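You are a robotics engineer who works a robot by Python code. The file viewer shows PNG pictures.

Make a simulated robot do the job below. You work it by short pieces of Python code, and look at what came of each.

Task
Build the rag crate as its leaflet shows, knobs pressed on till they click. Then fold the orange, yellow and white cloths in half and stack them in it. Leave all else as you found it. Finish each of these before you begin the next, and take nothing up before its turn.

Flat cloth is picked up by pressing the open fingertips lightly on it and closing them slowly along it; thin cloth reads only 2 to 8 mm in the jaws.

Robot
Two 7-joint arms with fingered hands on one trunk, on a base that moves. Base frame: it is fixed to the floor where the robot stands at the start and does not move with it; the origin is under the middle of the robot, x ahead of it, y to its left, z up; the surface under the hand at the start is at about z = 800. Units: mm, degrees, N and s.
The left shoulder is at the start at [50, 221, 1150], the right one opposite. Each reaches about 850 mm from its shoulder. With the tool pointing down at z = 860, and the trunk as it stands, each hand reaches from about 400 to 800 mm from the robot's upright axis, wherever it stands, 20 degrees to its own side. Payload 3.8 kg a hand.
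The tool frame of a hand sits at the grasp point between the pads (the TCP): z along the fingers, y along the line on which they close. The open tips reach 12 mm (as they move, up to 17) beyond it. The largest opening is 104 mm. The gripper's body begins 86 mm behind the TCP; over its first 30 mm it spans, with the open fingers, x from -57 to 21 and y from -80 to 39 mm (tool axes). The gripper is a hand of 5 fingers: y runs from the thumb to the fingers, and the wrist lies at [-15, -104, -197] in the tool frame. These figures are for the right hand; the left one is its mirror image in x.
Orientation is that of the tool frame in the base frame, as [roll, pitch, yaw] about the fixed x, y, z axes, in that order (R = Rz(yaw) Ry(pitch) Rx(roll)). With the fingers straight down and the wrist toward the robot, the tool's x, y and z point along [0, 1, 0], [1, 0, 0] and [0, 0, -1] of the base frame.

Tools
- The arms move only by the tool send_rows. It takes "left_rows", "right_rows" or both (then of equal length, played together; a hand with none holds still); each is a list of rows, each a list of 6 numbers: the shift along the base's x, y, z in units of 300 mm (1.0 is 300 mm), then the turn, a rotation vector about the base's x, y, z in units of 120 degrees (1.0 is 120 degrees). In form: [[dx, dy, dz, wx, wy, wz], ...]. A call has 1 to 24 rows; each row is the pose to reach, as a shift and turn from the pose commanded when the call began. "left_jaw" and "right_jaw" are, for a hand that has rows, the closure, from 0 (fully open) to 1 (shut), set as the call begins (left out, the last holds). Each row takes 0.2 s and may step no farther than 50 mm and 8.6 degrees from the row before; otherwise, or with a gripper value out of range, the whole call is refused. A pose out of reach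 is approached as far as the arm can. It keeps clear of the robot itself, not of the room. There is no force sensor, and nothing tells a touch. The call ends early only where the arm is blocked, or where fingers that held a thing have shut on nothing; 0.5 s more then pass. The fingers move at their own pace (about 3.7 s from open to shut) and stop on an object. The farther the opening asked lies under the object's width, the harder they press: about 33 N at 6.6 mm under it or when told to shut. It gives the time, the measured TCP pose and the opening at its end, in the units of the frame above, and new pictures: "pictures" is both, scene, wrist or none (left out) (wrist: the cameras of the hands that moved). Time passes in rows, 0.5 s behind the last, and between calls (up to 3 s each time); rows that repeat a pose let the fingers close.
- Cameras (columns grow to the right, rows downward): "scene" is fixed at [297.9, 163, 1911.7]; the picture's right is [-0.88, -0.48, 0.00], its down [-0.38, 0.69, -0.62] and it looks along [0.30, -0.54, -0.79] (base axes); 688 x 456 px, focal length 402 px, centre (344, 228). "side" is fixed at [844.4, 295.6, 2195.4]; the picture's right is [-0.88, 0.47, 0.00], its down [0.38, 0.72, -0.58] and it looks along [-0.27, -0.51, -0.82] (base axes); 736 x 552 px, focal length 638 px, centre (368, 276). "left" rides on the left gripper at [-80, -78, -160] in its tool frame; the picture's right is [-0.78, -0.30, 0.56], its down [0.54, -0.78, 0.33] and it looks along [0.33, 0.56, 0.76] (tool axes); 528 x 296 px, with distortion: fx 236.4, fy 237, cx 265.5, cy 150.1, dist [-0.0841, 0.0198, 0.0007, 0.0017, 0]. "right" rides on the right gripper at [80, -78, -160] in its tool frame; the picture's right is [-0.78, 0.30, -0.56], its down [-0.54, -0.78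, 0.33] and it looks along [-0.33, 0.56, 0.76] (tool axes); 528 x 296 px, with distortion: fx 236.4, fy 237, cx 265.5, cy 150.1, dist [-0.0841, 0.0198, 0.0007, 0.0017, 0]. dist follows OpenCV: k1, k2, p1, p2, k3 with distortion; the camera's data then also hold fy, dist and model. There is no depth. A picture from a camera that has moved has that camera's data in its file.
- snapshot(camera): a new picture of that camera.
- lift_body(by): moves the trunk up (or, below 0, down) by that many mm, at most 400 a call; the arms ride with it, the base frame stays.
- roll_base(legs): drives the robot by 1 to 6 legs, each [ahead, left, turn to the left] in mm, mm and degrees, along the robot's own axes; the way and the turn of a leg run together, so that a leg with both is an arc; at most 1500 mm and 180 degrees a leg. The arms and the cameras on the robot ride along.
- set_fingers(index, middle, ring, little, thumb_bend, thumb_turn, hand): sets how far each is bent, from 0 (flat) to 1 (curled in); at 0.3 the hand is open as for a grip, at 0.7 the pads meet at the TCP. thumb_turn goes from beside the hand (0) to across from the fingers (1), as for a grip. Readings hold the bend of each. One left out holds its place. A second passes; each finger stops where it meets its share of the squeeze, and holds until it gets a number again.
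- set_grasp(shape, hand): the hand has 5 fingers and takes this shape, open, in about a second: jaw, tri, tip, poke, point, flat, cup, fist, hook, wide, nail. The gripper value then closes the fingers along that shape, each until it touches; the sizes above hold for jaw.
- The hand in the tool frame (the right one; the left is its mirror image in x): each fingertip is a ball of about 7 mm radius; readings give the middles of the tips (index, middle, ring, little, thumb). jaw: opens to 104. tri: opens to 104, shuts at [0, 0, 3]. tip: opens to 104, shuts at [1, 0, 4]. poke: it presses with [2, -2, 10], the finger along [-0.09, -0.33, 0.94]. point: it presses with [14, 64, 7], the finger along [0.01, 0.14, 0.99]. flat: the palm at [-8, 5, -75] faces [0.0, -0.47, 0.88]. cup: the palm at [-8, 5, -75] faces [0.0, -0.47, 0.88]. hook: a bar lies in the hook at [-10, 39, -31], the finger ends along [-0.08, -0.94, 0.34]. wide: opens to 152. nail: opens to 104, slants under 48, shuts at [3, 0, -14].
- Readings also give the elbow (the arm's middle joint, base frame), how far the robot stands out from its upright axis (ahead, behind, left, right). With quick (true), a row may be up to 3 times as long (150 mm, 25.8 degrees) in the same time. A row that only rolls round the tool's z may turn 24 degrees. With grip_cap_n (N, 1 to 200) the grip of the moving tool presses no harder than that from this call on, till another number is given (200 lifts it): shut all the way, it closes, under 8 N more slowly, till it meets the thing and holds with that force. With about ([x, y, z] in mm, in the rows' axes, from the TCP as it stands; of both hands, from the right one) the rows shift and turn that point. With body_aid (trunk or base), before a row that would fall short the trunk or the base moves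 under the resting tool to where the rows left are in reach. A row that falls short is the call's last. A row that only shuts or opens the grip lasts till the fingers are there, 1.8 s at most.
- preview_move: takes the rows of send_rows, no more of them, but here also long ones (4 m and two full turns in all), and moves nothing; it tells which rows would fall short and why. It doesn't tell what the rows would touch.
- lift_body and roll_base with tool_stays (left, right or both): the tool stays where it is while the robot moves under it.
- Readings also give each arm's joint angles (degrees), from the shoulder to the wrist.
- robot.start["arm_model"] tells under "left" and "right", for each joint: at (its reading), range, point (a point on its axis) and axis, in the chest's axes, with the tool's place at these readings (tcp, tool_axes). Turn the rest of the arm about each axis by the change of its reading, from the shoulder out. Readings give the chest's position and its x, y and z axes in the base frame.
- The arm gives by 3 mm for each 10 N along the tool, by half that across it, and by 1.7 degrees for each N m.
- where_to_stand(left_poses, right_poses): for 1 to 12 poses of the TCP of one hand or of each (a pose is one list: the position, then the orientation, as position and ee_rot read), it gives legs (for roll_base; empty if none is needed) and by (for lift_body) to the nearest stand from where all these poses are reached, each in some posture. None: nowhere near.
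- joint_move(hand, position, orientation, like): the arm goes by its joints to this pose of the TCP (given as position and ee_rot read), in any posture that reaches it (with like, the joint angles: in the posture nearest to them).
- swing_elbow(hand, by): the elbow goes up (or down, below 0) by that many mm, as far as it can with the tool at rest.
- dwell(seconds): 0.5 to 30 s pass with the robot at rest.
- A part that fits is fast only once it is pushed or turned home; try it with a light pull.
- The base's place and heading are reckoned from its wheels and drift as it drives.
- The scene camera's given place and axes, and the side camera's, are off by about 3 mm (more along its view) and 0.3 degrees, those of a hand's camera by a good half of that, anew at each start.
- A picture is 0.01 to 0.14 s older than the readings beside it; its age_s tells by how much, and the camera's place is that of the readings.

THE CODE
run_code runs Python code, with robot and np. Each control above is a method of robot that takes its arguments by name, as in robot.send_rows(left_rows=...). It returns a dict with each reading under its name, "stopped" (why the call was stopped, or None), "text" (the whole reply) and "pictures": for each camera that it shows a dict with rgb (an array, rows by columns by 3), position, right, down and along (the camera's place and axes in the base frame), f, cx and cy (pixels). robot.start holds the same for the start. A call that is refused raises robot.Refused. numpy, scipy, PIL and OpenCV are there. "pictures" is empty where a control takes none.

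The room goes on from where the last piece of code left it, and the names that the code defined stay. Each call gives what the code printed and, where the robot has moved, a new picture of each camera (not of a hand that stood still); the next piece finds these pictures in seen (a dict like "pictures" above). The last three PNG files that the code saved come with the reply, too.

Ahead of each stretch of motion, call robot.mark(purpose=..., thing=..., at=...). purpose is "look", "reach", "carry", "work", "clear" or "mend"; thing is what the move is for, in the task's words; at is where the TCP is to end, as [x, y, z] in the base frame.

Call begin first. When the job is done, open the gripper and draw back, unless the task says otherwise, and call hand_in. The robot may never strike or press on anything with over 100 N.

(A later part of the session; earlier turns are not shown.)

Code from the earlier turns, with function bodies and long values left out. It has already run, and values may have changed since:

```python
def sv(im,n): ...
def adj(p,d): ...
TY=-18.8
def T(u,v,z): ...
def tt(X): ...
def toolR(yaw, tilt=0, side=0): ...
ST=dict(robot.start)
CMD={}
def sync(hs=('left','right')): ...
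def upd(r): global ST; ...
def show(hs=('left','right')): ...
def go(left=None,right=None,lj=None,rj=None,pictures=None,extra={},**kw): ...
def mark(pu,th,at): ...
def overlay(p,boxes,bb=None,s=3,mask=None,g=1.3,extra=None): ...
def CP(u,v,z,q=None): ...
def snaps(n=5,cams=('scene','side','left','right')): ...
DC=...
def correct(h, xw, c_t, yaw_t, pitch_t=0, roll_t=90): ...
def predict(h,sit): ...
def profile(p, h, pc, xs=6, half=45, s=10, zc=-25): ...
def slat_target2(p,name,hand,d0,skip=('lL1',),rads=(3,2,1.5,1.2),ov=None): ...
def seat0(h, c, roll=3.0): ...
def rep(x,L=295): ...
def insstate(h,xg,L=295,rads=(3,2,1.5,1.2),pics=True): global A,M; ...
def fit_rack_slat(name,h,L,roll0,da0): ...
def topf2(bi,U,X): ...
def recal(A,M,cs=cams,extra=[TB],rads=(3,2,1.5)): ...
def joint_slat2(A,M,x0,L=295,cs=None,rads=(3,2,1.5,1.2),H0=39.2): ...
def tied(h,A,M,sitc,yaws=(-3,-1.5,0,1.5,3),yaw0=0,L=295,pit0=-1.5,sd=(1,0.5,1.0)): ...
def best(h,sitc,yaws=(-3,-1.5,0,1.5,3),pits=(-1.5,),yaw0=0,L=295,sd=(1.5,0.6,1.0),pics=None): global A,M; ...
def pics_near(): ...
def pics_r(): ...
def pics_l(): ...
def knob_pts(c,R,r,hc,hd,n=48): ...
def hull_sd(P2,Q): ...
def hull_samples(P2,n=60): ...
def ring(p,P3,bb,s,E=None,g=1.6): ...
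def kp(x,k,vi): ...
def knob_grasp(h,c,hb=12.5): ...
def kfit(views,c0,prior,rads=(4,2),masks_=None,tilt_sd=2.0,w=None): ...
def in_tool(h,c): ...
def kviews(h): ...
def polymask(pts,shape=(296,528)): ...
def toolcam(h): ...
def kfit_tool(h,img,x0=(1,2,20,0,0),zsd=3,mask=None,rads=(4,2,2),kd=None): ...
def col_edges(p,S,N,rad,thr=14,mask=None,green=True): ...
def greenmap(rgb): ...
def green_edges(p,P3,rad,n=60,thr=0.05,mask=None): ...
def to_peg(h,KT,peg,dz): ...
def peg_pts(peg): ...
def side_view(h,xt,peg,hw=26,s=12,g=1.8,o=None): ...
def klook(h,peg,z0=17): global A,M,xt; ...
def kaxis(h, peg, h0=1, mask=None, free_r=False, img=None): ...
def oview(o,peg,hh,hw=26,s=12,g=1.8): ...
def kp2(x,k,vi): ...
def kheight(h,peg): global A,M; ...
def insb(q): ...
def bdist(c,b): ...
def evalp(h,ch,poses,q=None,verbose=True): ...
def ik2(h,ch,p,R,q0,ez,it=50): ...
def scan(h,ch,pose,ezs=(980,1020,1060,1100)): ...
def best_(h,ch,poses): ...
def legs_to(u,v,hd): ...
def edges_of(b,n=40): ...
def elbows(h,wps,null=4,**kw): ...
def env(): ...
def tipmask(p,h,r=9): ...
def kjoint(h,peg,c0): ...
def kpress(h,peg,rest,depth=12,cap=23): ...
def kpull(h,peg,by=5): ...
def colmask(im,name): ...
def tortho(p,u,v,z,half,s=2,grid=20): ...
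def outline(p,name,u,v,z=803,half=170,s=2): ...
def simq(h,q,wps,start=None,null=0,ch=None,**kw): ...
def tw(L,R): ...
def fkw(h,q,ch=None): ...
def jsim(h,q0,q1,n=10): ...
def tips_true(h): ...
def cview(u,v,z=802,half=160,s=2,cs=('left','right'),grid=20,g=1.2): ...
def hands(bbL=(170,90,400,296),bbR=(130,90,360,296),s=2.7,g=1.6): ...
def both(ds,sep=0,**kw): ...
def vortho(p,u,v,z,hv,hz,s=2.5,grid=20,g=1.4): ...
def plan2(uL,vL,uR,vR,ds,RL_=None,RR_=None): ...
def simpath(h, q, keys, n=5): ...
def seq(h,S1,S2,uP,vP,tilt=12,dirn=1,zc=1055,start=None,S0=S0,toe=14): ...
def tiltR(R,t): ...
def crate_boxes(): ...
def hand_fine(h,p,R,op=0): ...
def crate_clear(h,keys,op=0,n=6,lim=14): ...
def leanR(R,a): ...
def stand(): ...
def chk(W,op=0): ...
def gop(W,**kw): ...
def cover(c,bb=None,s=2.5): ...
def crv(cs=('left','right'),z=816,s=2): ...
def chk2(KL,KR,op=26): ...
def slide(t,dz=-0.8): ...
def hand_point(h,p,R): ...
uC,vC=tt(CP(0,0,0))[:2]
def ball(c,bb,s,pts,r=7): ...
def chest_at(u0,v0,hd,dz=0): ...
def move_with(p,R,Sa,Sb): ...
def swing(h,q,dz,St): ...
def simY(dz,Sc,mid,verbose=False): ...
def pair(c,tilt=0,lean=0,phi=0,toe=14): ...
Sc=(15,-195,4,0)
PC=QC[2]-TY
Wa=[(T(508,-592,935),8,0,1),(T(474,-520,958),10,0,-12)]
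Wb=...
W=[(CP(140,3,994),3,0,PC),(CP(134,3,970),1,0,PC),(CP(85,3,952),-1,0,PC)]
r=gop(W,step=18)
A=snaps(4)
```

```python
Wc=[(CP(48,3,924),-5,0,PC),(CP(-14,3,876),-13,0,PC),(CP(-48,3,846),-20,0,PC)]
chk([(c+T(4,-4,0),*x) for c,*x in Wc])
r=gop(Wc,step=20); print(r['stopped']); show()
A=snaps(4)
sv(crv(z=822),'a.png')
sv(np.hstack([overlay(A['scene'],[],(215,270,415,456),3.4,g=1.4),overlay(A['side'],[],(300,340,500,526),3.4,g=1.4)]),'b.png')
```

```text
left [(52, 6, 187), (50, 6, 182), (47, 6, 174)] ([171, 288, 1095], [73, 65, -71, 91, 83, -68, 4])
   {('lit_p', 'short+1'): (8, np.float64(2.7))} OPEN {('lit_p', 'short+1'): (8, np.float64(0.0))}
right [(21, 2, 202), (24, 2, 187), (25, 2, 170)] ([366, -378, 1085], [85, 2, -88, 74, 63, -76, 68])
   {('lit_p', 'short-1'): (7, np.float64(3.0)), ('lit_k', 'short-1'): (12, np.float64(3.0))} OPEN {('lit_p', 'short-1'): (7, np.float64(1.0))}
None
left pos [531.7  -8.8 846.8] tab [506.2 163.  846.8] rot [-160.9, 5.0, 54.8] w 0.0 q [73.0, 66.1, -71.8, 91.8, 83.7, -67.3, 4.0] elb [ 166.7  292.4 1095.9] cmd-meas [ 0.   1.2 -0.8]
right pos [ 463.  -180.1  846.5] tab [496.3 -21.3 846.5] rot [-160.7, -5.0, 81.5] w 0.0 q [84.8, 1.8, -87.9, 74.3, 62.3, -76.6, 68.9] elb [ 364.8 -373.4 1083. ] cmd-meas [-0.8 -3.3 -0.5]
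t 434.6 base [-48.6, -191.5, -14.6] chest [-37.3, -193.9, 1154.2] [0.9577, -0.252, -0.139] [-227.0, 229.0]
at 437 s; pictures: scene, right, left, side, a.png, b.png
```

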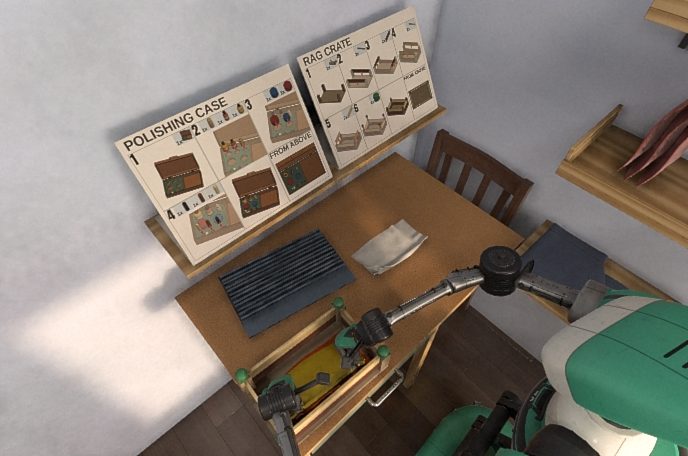

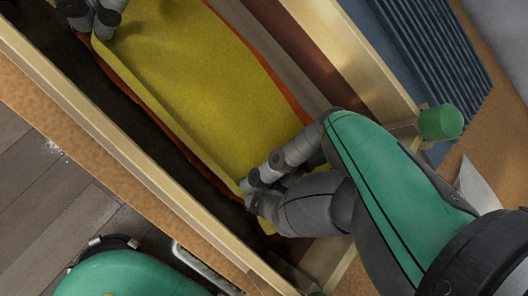

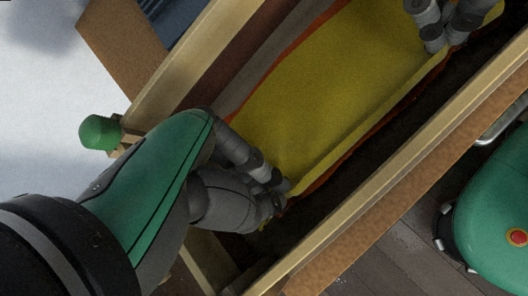

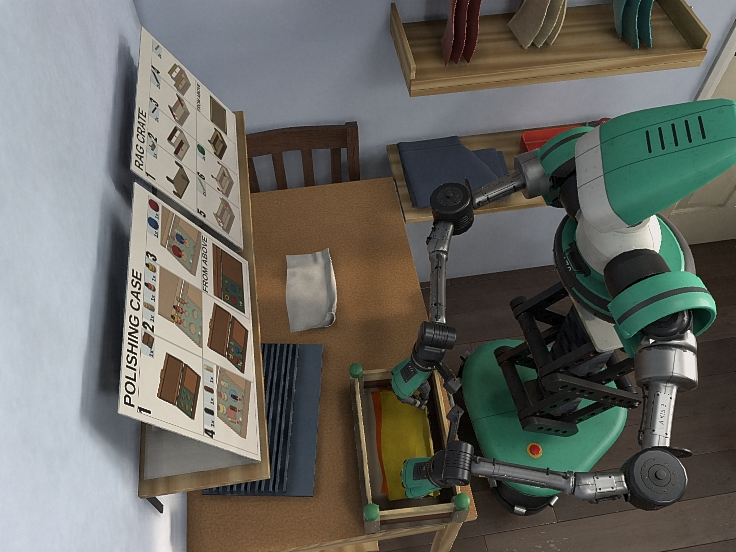

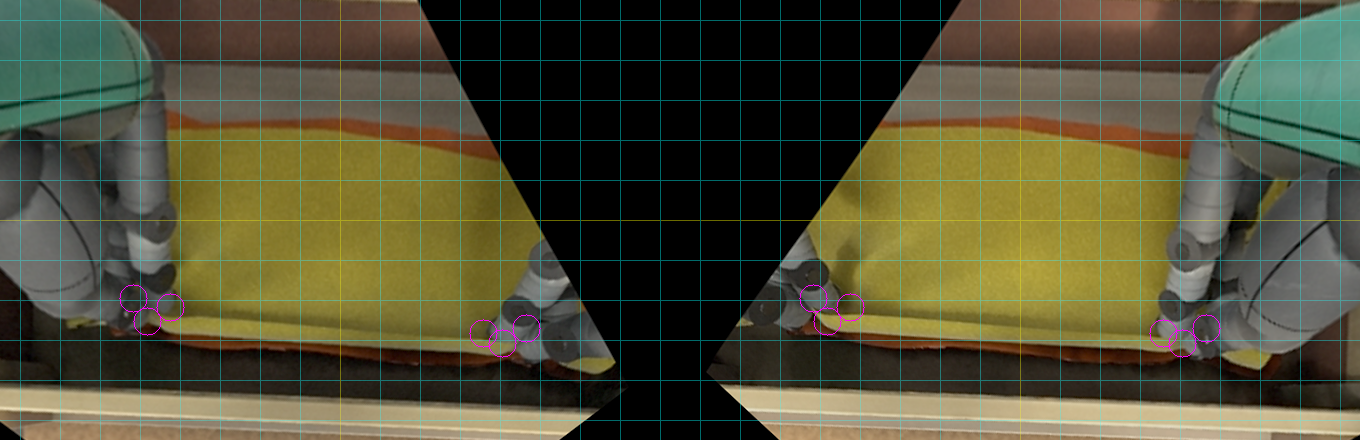

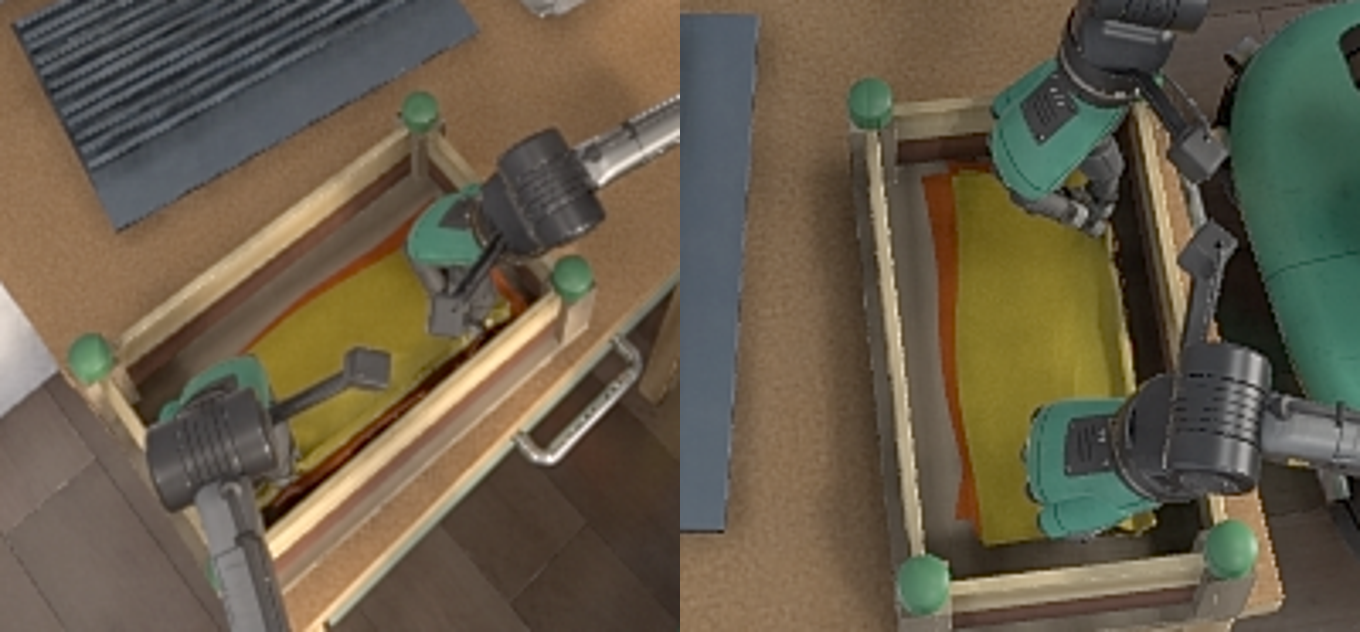

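```python
mark('clear','yellow cloth',CP(-20,-100,948))
j=1-26/104
gop([(CP(-49,3,843),-20,0,PC)],n=1,hold=2,ease=False,lj=j,rj=j)
gop([(CP(-44,3,890),-15,0,PC),(CP(-20,-6,948),-3,0,PC)],n=4)
show()
A=snaps(5)
sv(np.vstack([cview(uC,vC,z=822,half=(90,160),s=4,cs=(c,),grid=10,g=1.6) for c in('left','right')]),'a.png')
sv(cview(700,-400,half=(110,170),s=2,cs=('side','scene'),g=1.2),'b.png')
Wd=[(T(580,-170,945),2,0,-3),(T(650,-385,900),0,0,-4),(T(657,-402,872),0,0,-4),(T(657,-402,810),0,0,-4),(T(680,-402,945),5,0,-4),(T(570,-245,1035),10,0,-2),(CP(15,-75,1045),10,0,PC),(CP(65,0,1042),8,0,PC),(CP(130,0,1025),4,0,PC),(CP(130,0,975),0,0,PC)]
chk(Wd+Wc)
```

```text
left pos [555.2 -24.3 948.2] tab [533.4 155.9 948.2] rot [-177.0, 0.9, 54.1] w 27.2 q [77.2, 73.3, -65.6, 102.8, 81.6, -61.8, 7.9] elb [ 138.7  306.  1121.1] cmd-meas [-0.8 -2.  -0.2]
right pos [ 486.  -200.2  948.4] tab [524.6 -32.9 948.4] rot [-177.1, -0.8, 82.3] w 26.8 q [96.0, 5.6, -87.5, 86.1, 55.3, -81.9, 75.4] elb [ 374.4 -392.2 1140.2] cmd-meas [-1.1 -1.8 -0.4]
t 440.3 base [-48.7, -191.5, -14.6] chest [-37.6, -194.0, 1154.0] [0.9577, -0.252, -0.139] [-227.0, 229.0]
left [(37, 4, 198), (19, 2, 149), (13, 2, 137), (10, 2, 100), (11, 2, 115), (24, 2, 183), (31, 4, 214), (38, 4, 252), (50, 6, 230), (50, 6, 200), (51, 6, 188), (50, 6, 184), (47, 6, 176)] ([167, 290, 1095], [72, 66, -70, 92, 83, -68, 4])
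   {('lit_p', 'short+1'): (4, np.float64(12.8)), ('thumbmid', 'long-1'): (10, np.float64(13.0)), ('lit_k', 'short+1'): (10, np.float64(13.0)), ('rl', 'short+1'): (10, np.float64(13.0))} OPEN {('thumbmid', 'long-1'): (7, np.float64(1.0)), ('thumbdist', 'long-1'): (6, np.float64(0.0)), ('lit_p', 'short+1'): (4, np.float64(0.0))}
right [(34, 4, 22), (35, 4, 17), (53, 4, 23), (55, 3, 32), (56, 4, 12), (24, 4, -13), (25, 4, -16), (25, 2, 124), (16, 2, 192), (14, 2, 219), (16, 2, 204), (23, 2, 185), (25, 2, 168)] ([366, -375, 1085], [85, 2, -88, 74, 63, -77, 69])
   {('lit_p', 'short-1'): (10, np.float64(12.8)), ('thumbmid', 'long-1'): (10, np.float64(13.0))} OPEN {('thumbmid', 'long-1'): (7, np.float64(1.0)), ('thumbdist', 'long-1'): (6, np.float64(0.0))}
at 440 s; pictures: scene, right, left, side, a.png, b.png
```

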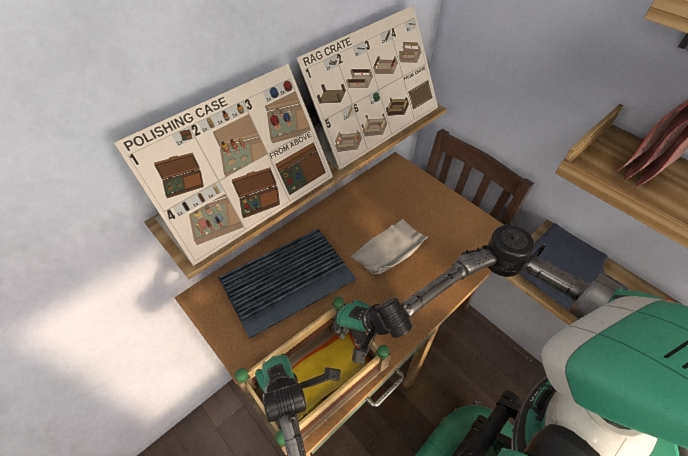

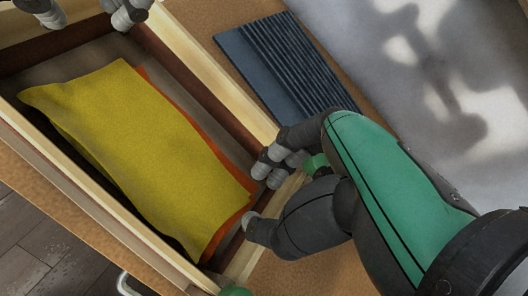

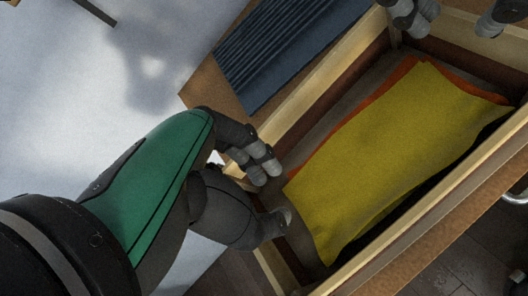

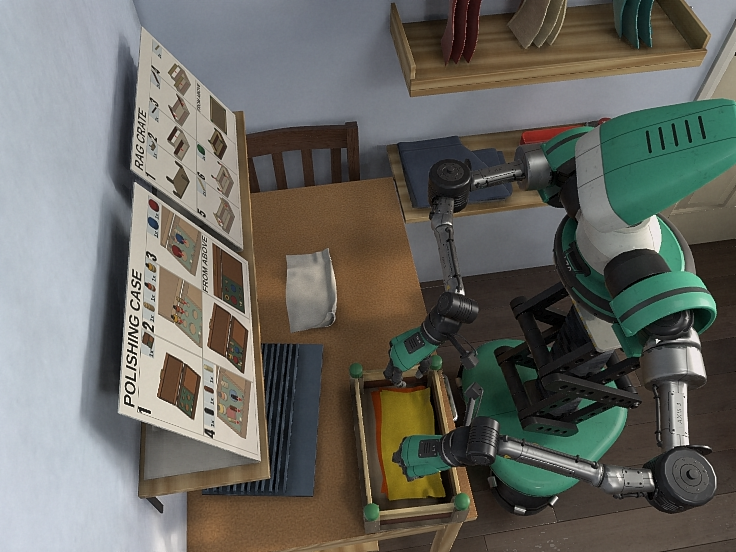

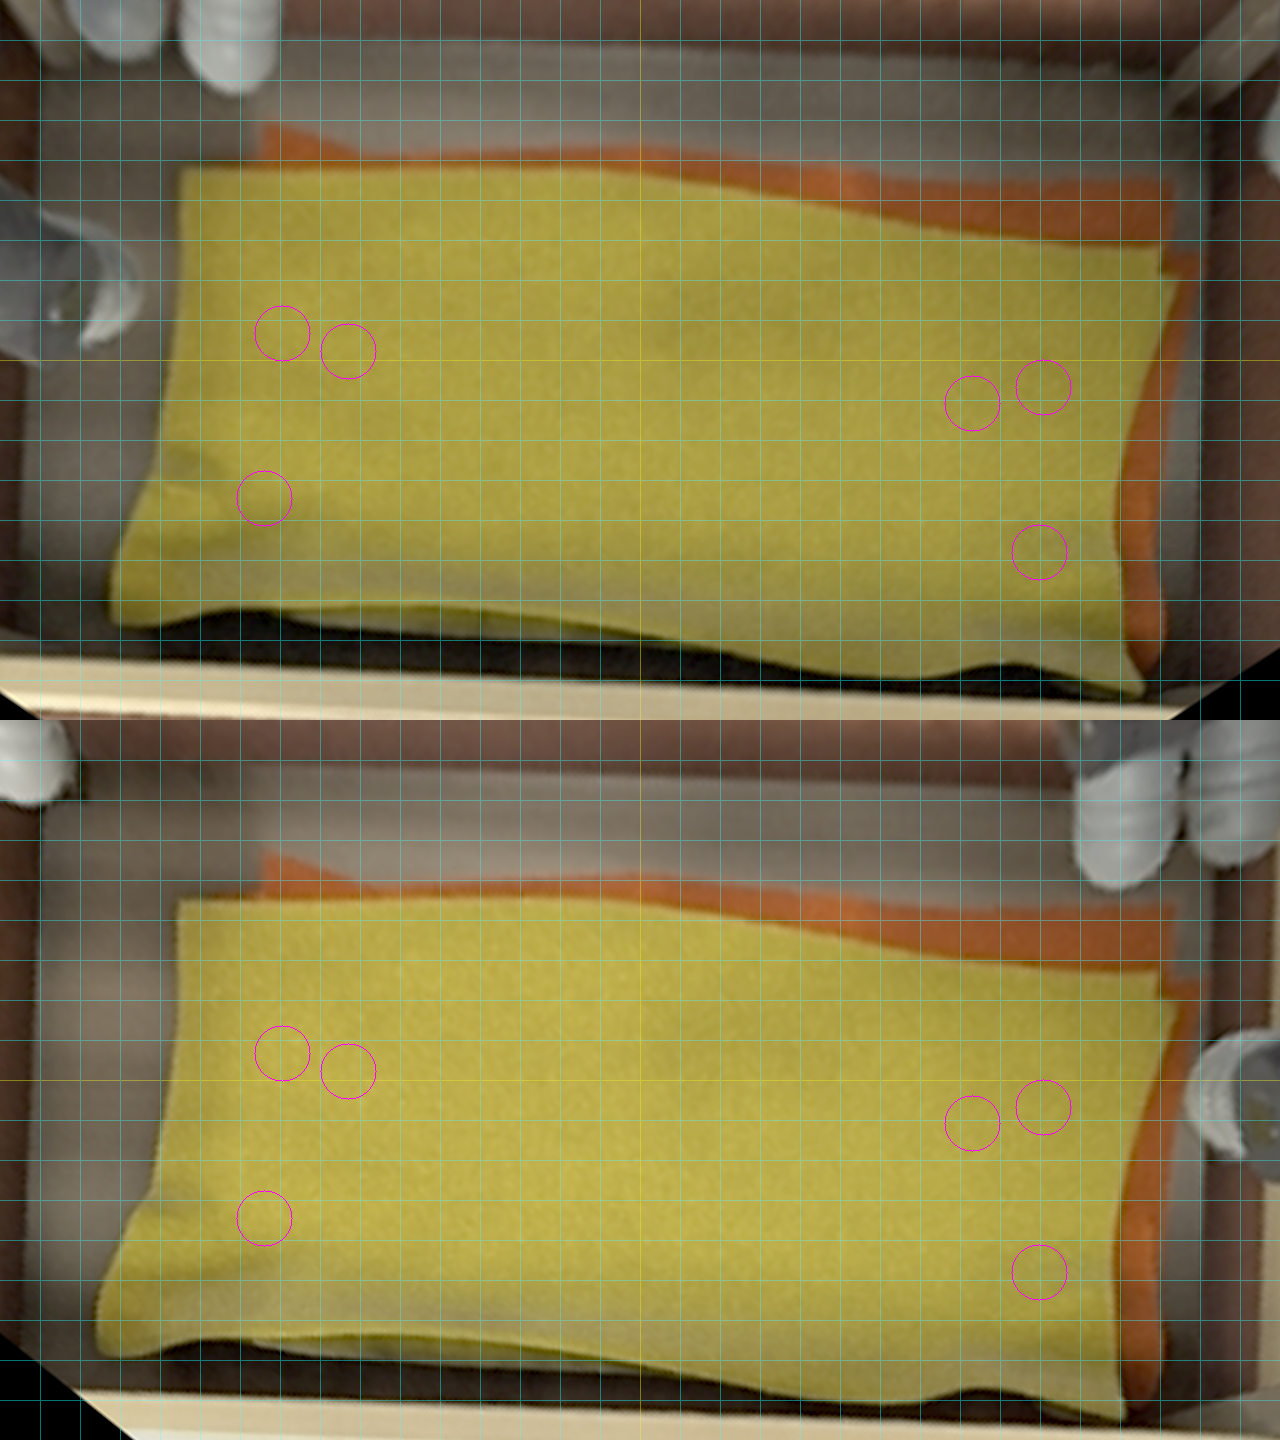

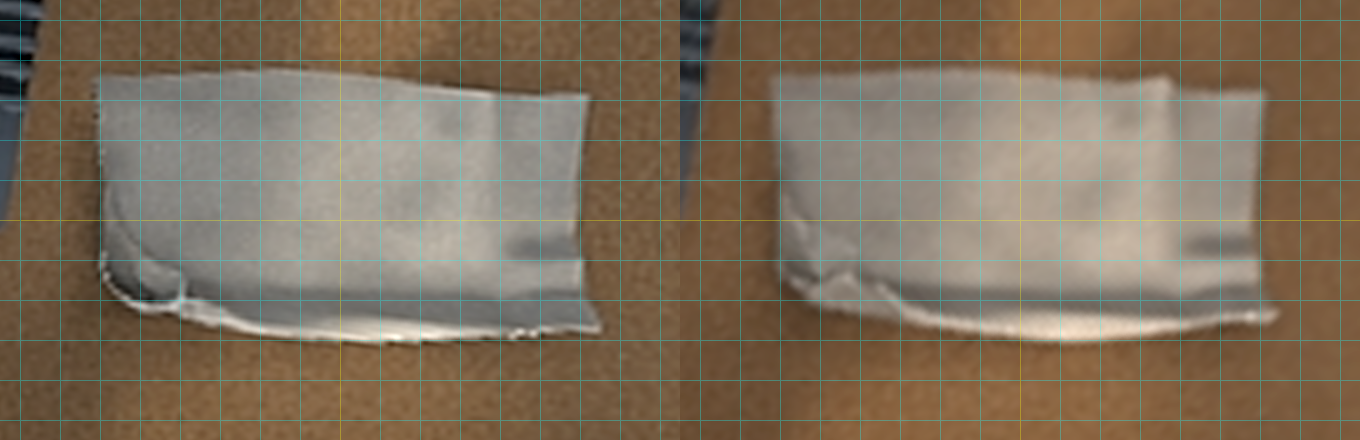

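```python
Sc=stand()
for dz in(-55,-75):
    h='right'; q0=swing(h,ST[h+'_joint angles'],dz,Sc)
    K_=[(*CMD[h],Sc)]+[(*pair(*w)[1],Sc) for w in Wd+Wc]
    q,o=simpath(h,q0,K_); print(dz,[x[:3] for x in o],[x[4][2] for x in o])
```

```text
-55 [(25, 6, 77), (35, 4, 58), (53, 4, 60), (57, 4, 69), (56, 4, 49), (24, 4, 33), (22, 6, 38), (23, 2, 150), (14, 2, 203), (13, 2, 223), (15, 2, 192), (22, 2, 166), (23, 2, 150)] [1081, 1093, 1086, 1067, 1102, 1118, 1127, 1142, 1151, 1132, 1090, 1059, 1041]
-75 [(22, 6, 100), (35, 4, 75), (53, 4, 75), (57, 4, 81), (55, 6, 66), (24, 4, 54), (19, 6, 61), (21, 6, 166), (14, 2, 209), (12, 2, 219), (14, 2, 185), (21, 2, 159), (22, 2, 143)] [1058, 1076, 1069, 1050, 1085, 1097, 1105, 1126, 1142, 1125, 1076, 1043, 1026]
at 440 s; pictures: none, as the robot has not moved
```

```python
mark('reach','white cloth',T(652,-494,872))
r=upd(robot.swing_elbow(hand='right',by=-68)); sync(('right',))
r=gop([(T(580,-170,945),2,0,-3),(T(645,-375,900),0,0,-3),(T(655,-400,872),0,0,-3)],step=36); print(r['stopped']); show()
A=snaps(6)
sv(np.vstack([cview(675,-400,z=802,half=(40,150),s=4.4,cs=(c,),grid=10,g=1.3) for c in('left','right','side','scene')]),'a.png')
sv(np.hstack([overlay(A['left'],[],(228,0,528,296),2.3,g=1.4),overlay(A['right'],[],(0,0,300,296),2.3,g=1.4)]),'c.png')
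sv(cview(700,-400,half=(110,170),s=2,cs=('left','right'),g=1.2),'b.png')
for c in A: print(c,tt(adj(A[c],DC[c])['position']))
```

```text
None
left pos [ 526.2 -500.1  871.7] tab [ 659.3 -303.8  871.7] rot [-179.9, 0.0, 54.0] w 27.2 q [85.5, -8.4, -83.4, 46.6, 52.3, -57.6, 40.6] elb [ 333.8  -24.8 1090.9] cmd-meas [ 0.  -1.9  0.3]
right pos [ 455.3 -677.7  872.5] tab [ 649.4 -494.8  872.5] rot [179.8, 0.0, 82.3] w 26.8 q [63.9, 61.5, -57.6, 88.0, 63.6, -55.3, 18.1] elb [ 241.7 -647.8 1072.1] cmd-meas [ 0.8  0.2 -0.5]
t 445.3 base [-48.6, -191.5, -14.6] chest [-37.3, -193.8, 1154.0] [0.9577, -0.252, -0.139] [-227.0, 229.0]
scene [ 232.3  252.5 1910.5]
side [ 703.7  553.1 2197.9]
left [ 560.7 -358.7 1034.5]
right [ 554.3 -428.4 1029.9]
at 445 s; pictures: scene, right, left, side, a.png, c.png, b.png
```

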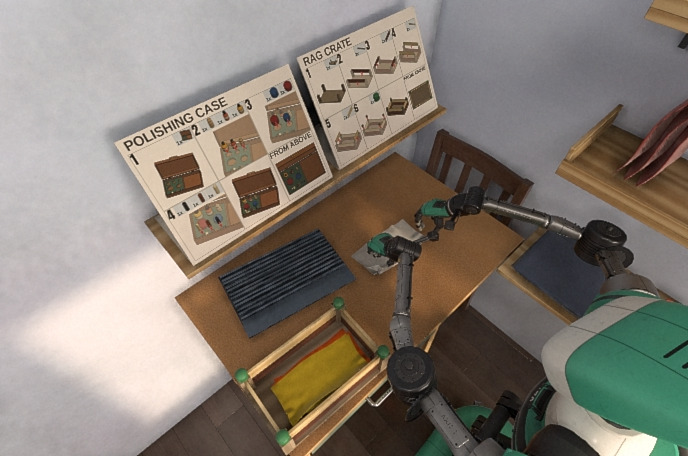

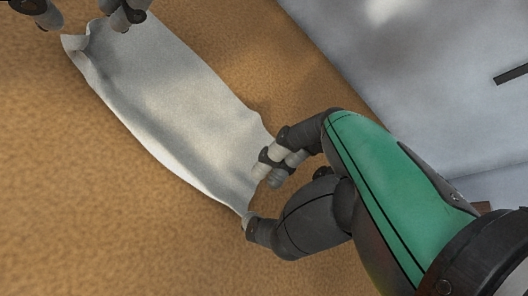

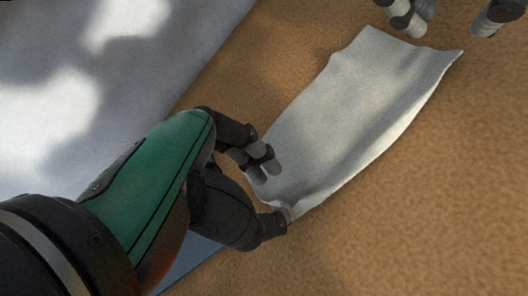

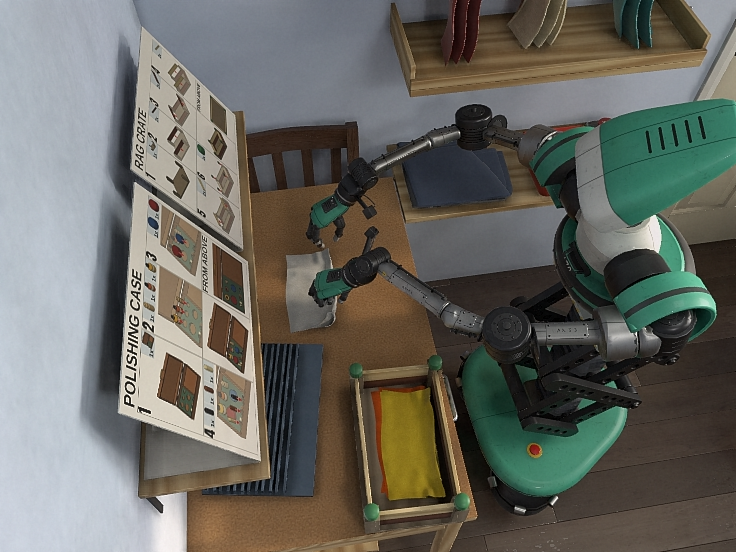

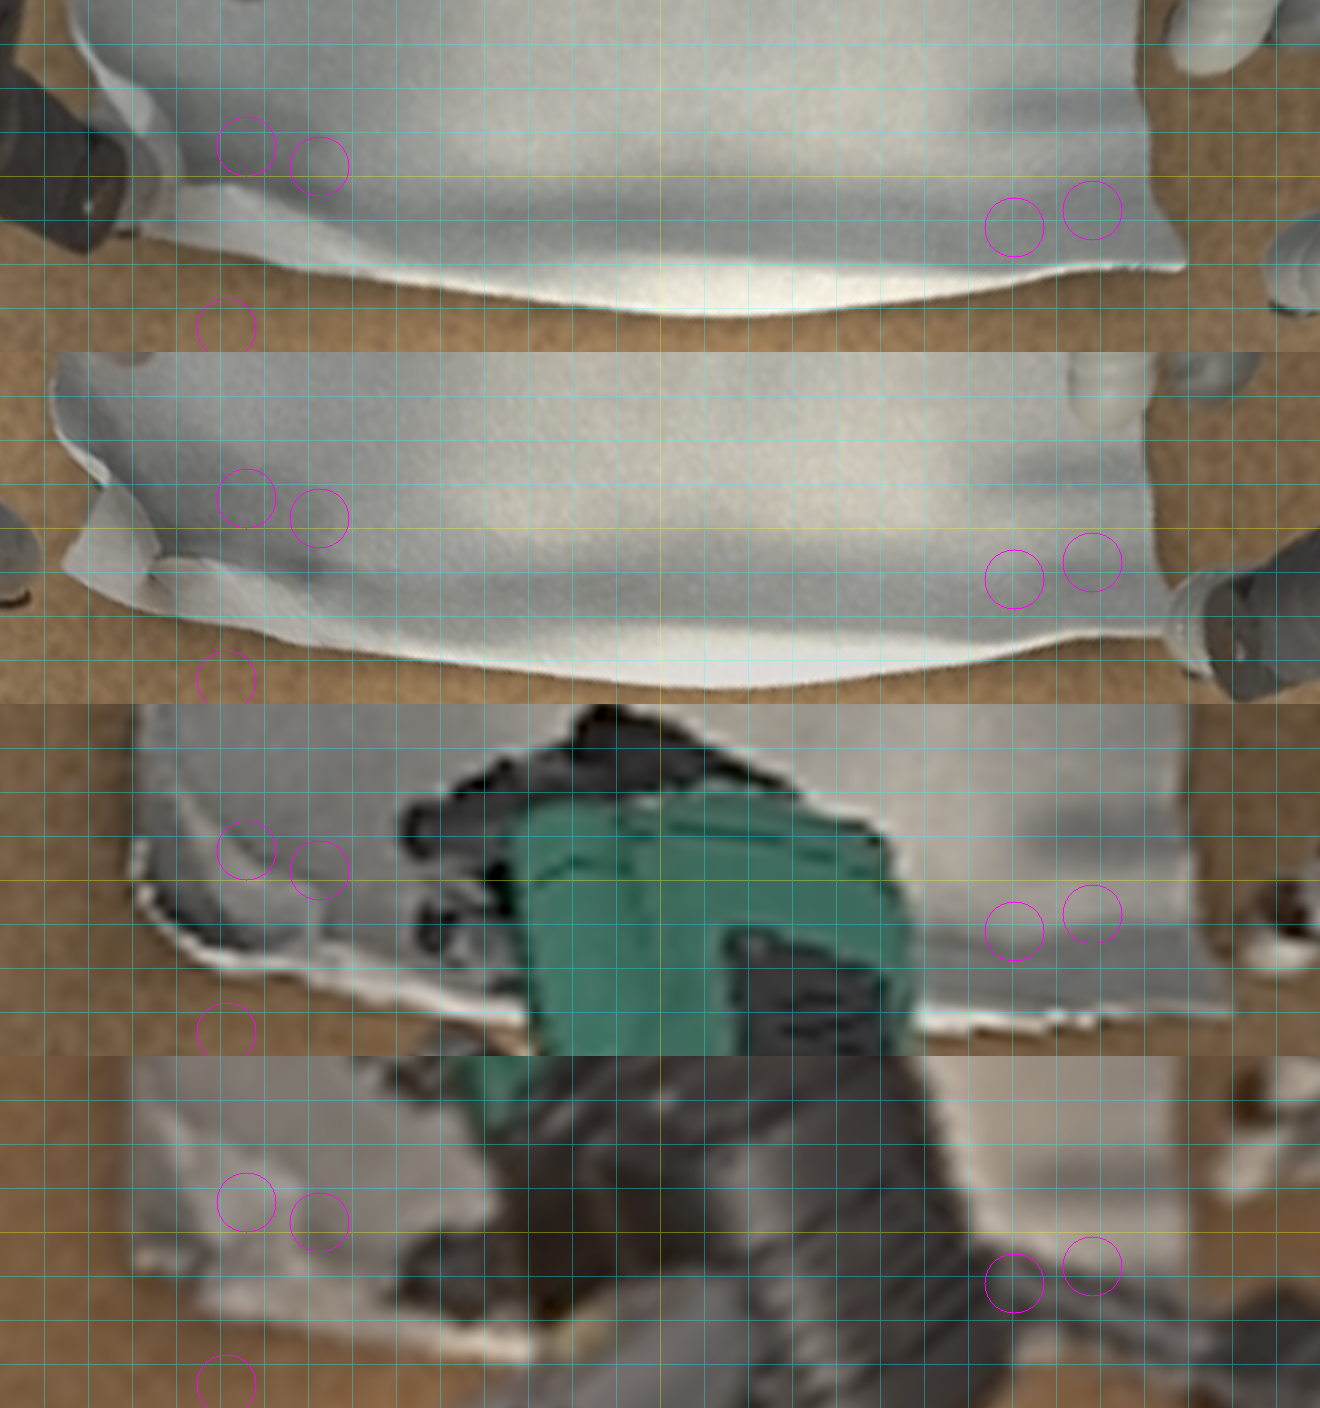

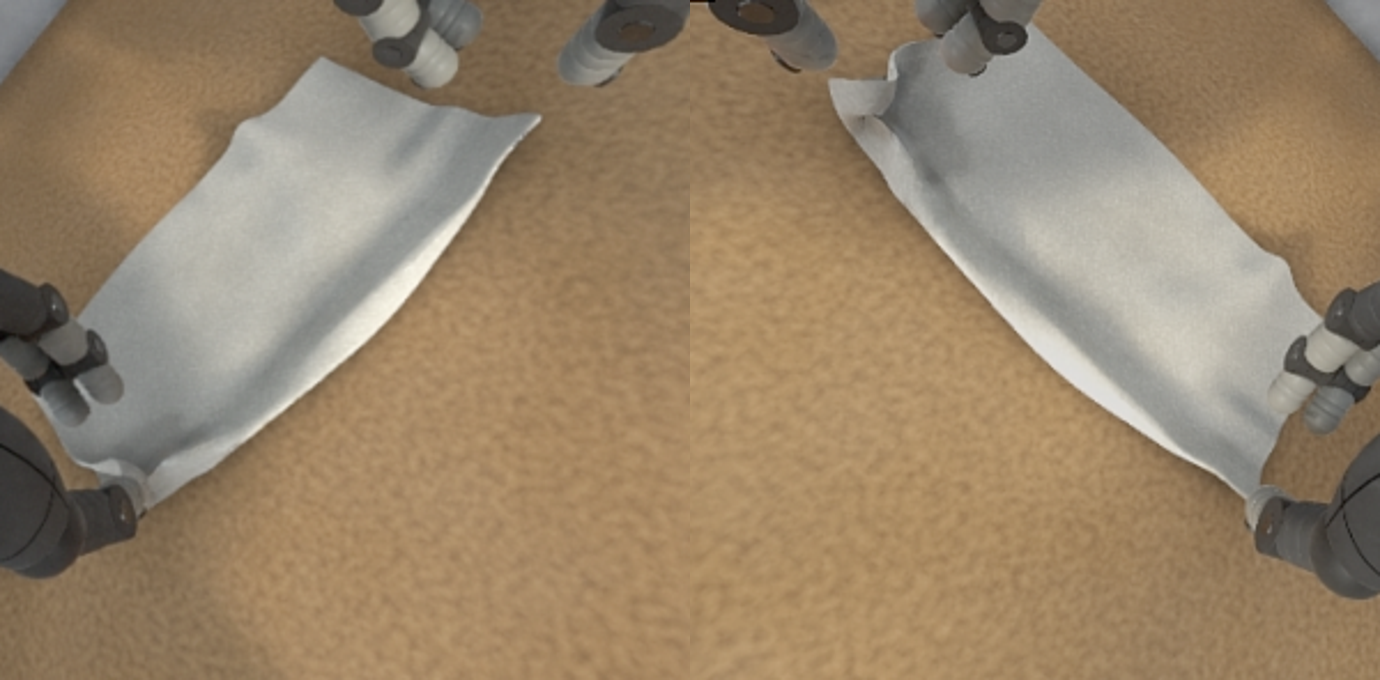

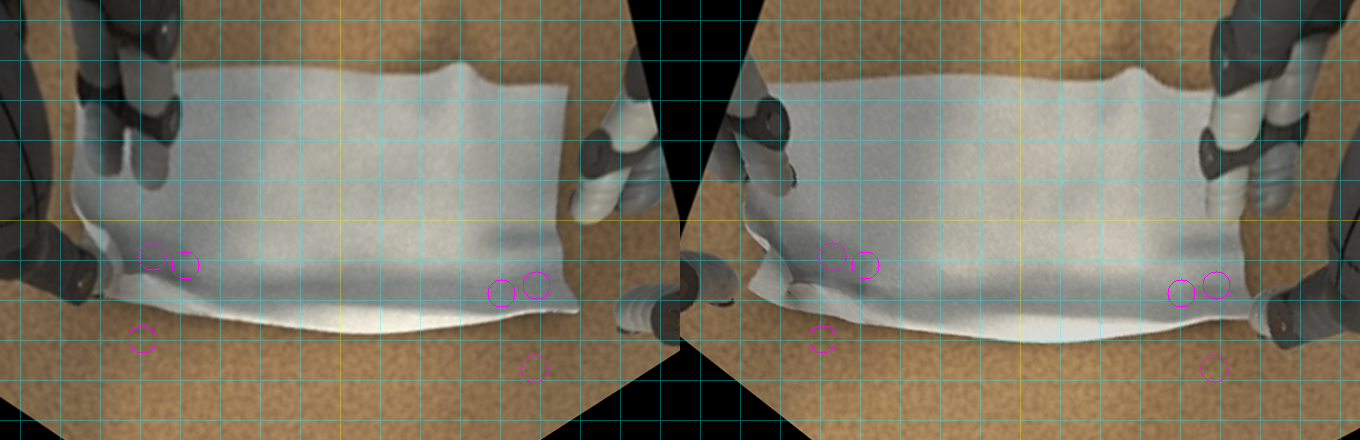

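```python
RLw,RRw=toolR(TY-3-16),toolR(TY-3+16)
pL=T(657.5,-311,808.2); pR=T(651,-491,808.8)
print(min(np.linalg.norm(c1-c2)-r1-r2 for _,c1,r1 in hand_fine('left',pL,RLw) for _,c2,r2 in hand_fine('right',pR,RRw)))
mark('reach','white cloth',pR)
go(left=[(pL+[0,0,32],RLw),(pL,RLw)],right=[(pR+[0,0,32],RRw),(pR,RRw)],n=4)
show()
A=snaps(4)
sv(np.vstack([cview(700,-395,z=803,half=(80,155),s=4.2,cs=(c,),grid=10,g=1.3) for c in('left','right')]),'a.png')
sv(hands(),'c.png')
```

```text
12.977450150520482
left pos [ 522.1 -505.   809.6] tab [ 657.  -309.8  809.6] rot [179.9, 0.1, 52.3] w 27.2 q [79.6, -12.5, -84.7, 37.8, 50.1, -49.8, 37.2] elb [ 322.   -45.7 1064.1] cmd-meas [ 0.1 -1.3 -1.4]
right pos [ 458.2 -674.1  811.9] tab [ 651.  -490.5  811.9] rot [179.6, 0.0, 84.1] w 27.0 q [60.2, 58.7, -61.1, 83.0, 62.5, -47.1, 15.9] elb [ 244.8 -638.2 1054. ] cmd-meas [-0.2 -0.5 -3.1]
t 446.4 base [-48.6, -191.6, -14.6] chest [-38.3, -193.7, 1154.7] [0.9579, -0.252, -0.1375] [-227.0, 229.0]
at 446 s; pictures: scene, right, left, side, a.png, c.png
```

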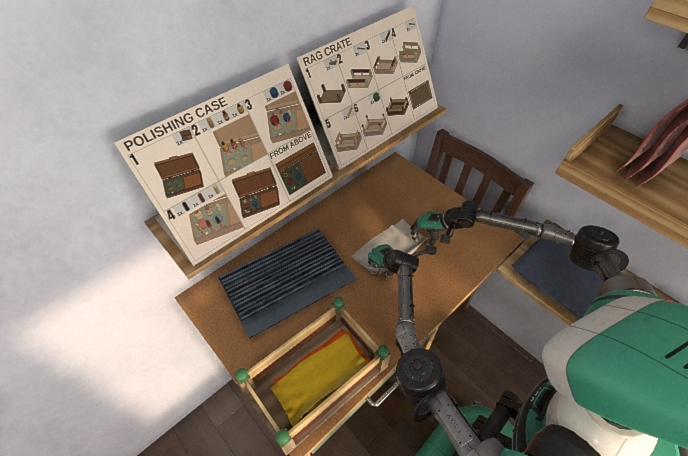

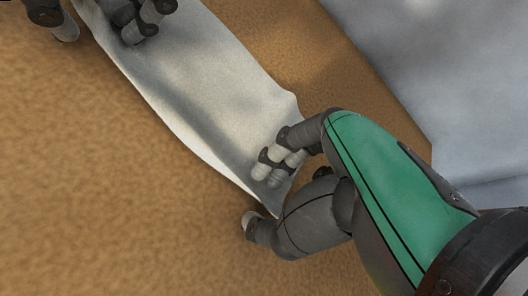

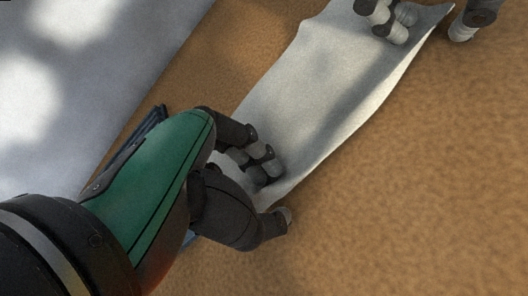

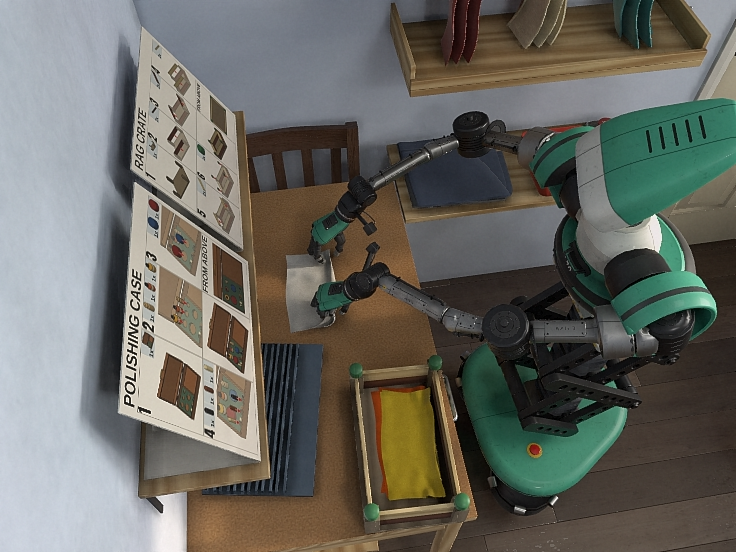

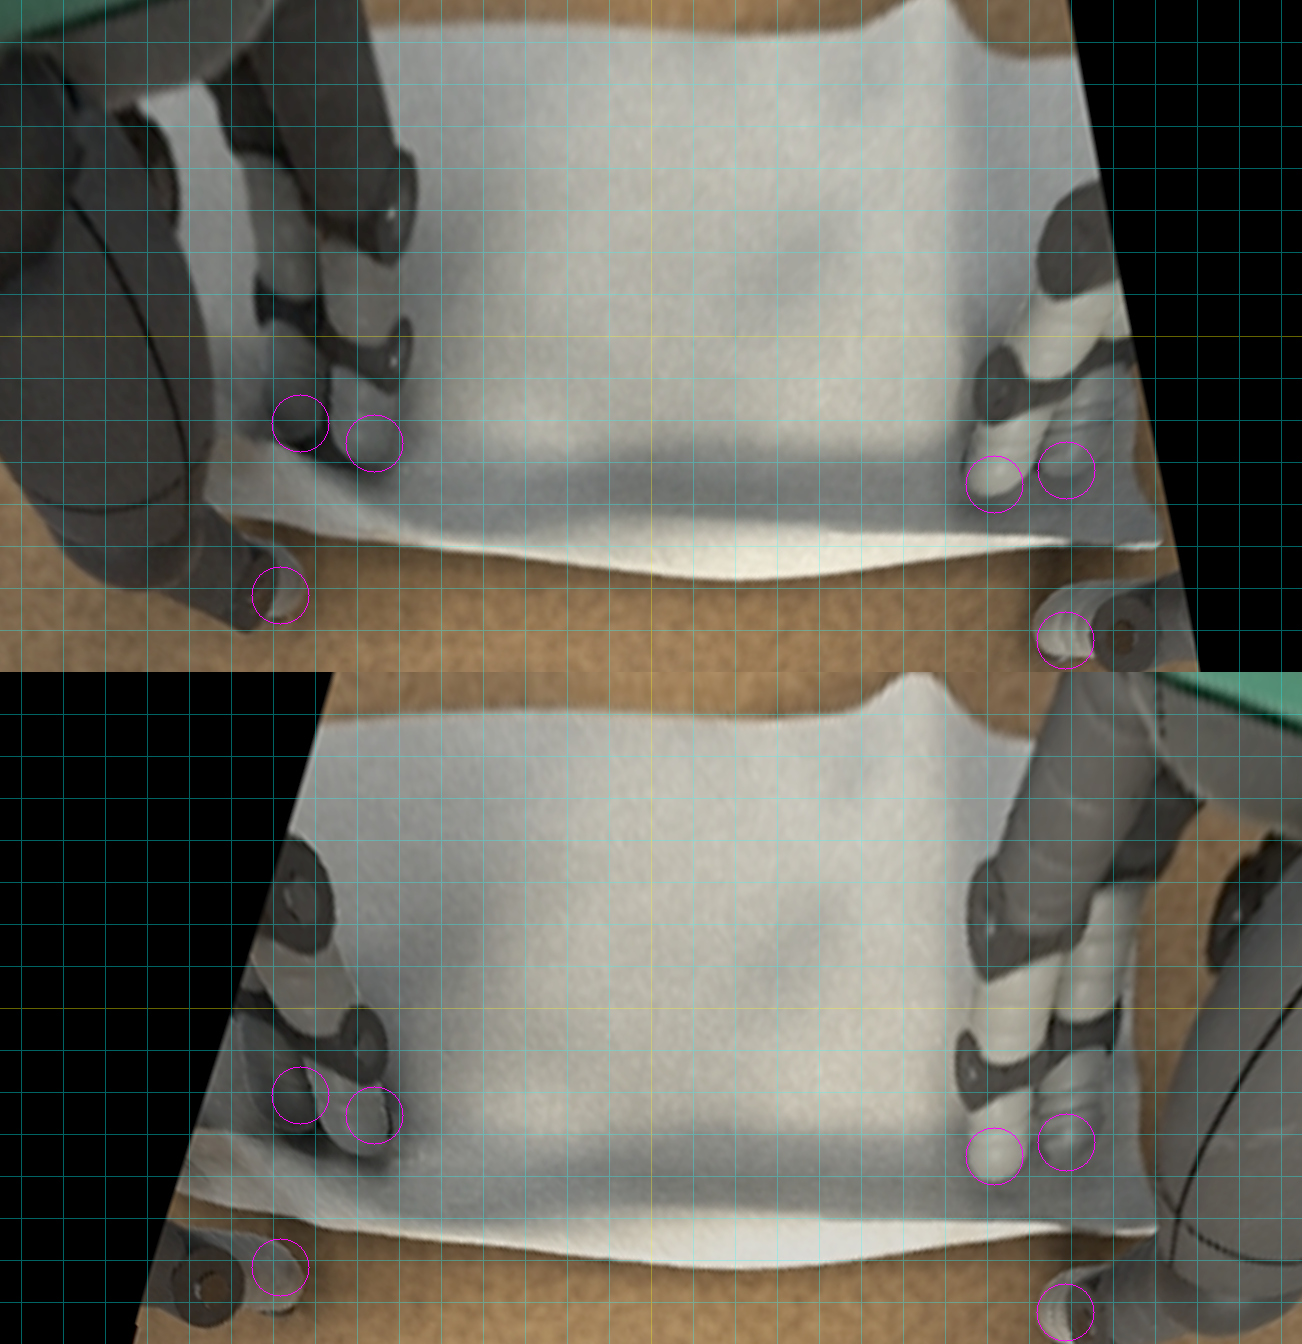

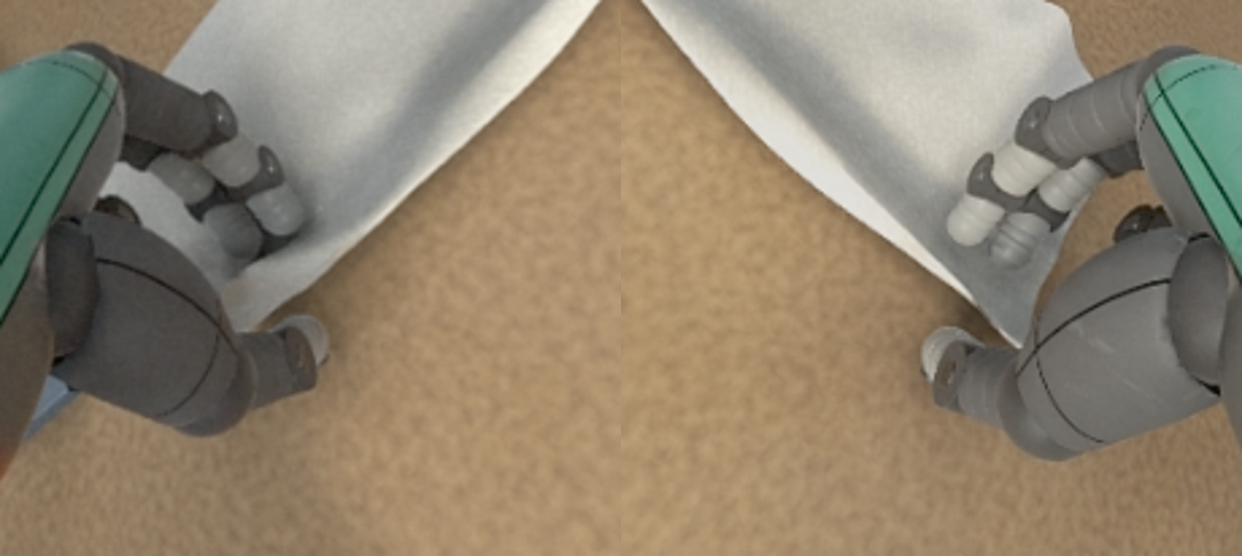

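```python
pL=pL+[0,0,-0.7]
go(left=[(pL,RLw)],right=[(pR,RRw)],n=1,hold=3,ease=False,lj=1,rj=1,extra=dict(grip_cap_n=20))
show()
A=snaps(4)
sv(np.vstack([cview(700,-395,z=803,half=(80,155),s=4.2,cs=(c,),grid=10,g=1.3) for c in('left','right')]),'a.png')
sv(cview(700,-400,half=(110,170),s=2,cs=('side','scene'),g=1.2),'b.png')
sv(hands(),'c.png')
```

```text
left pos [ 521.9 -505.7  809.8] tab [ 657.  -310.5  809.8] rot [179.9, 0.2, 52.3] w 0.0 q [79.6, -12.6, -84.7, 37.6, 50.2, -49.7, 37.1] elb [ 322.   -45.7 1064.1] cmd-meas [ 0.3 -0.6 -2.3]
right pos [ 458.2 -673.2  812. ] tab [ 650.7 -489.6  812. ] rot [179.5, -0.1, 84.1] w 2.4 q [60.2, 58.7, -61.1, 83.1, 62.4, -47.0, 16.0] elb [ 244.8 -638.2 1054. ] cmd-meas [-0.2 -1.4 -3.2]
t 449.5 base [-48.6, -191.5, -14.6] chest [-38.5, -193.5, 1154.5] [0.9579, -0.2521, -0.1375] [-227.0, 229.0]
at 449 s; pictures: scene, right, left, side, a.png, b.png, c.png
```

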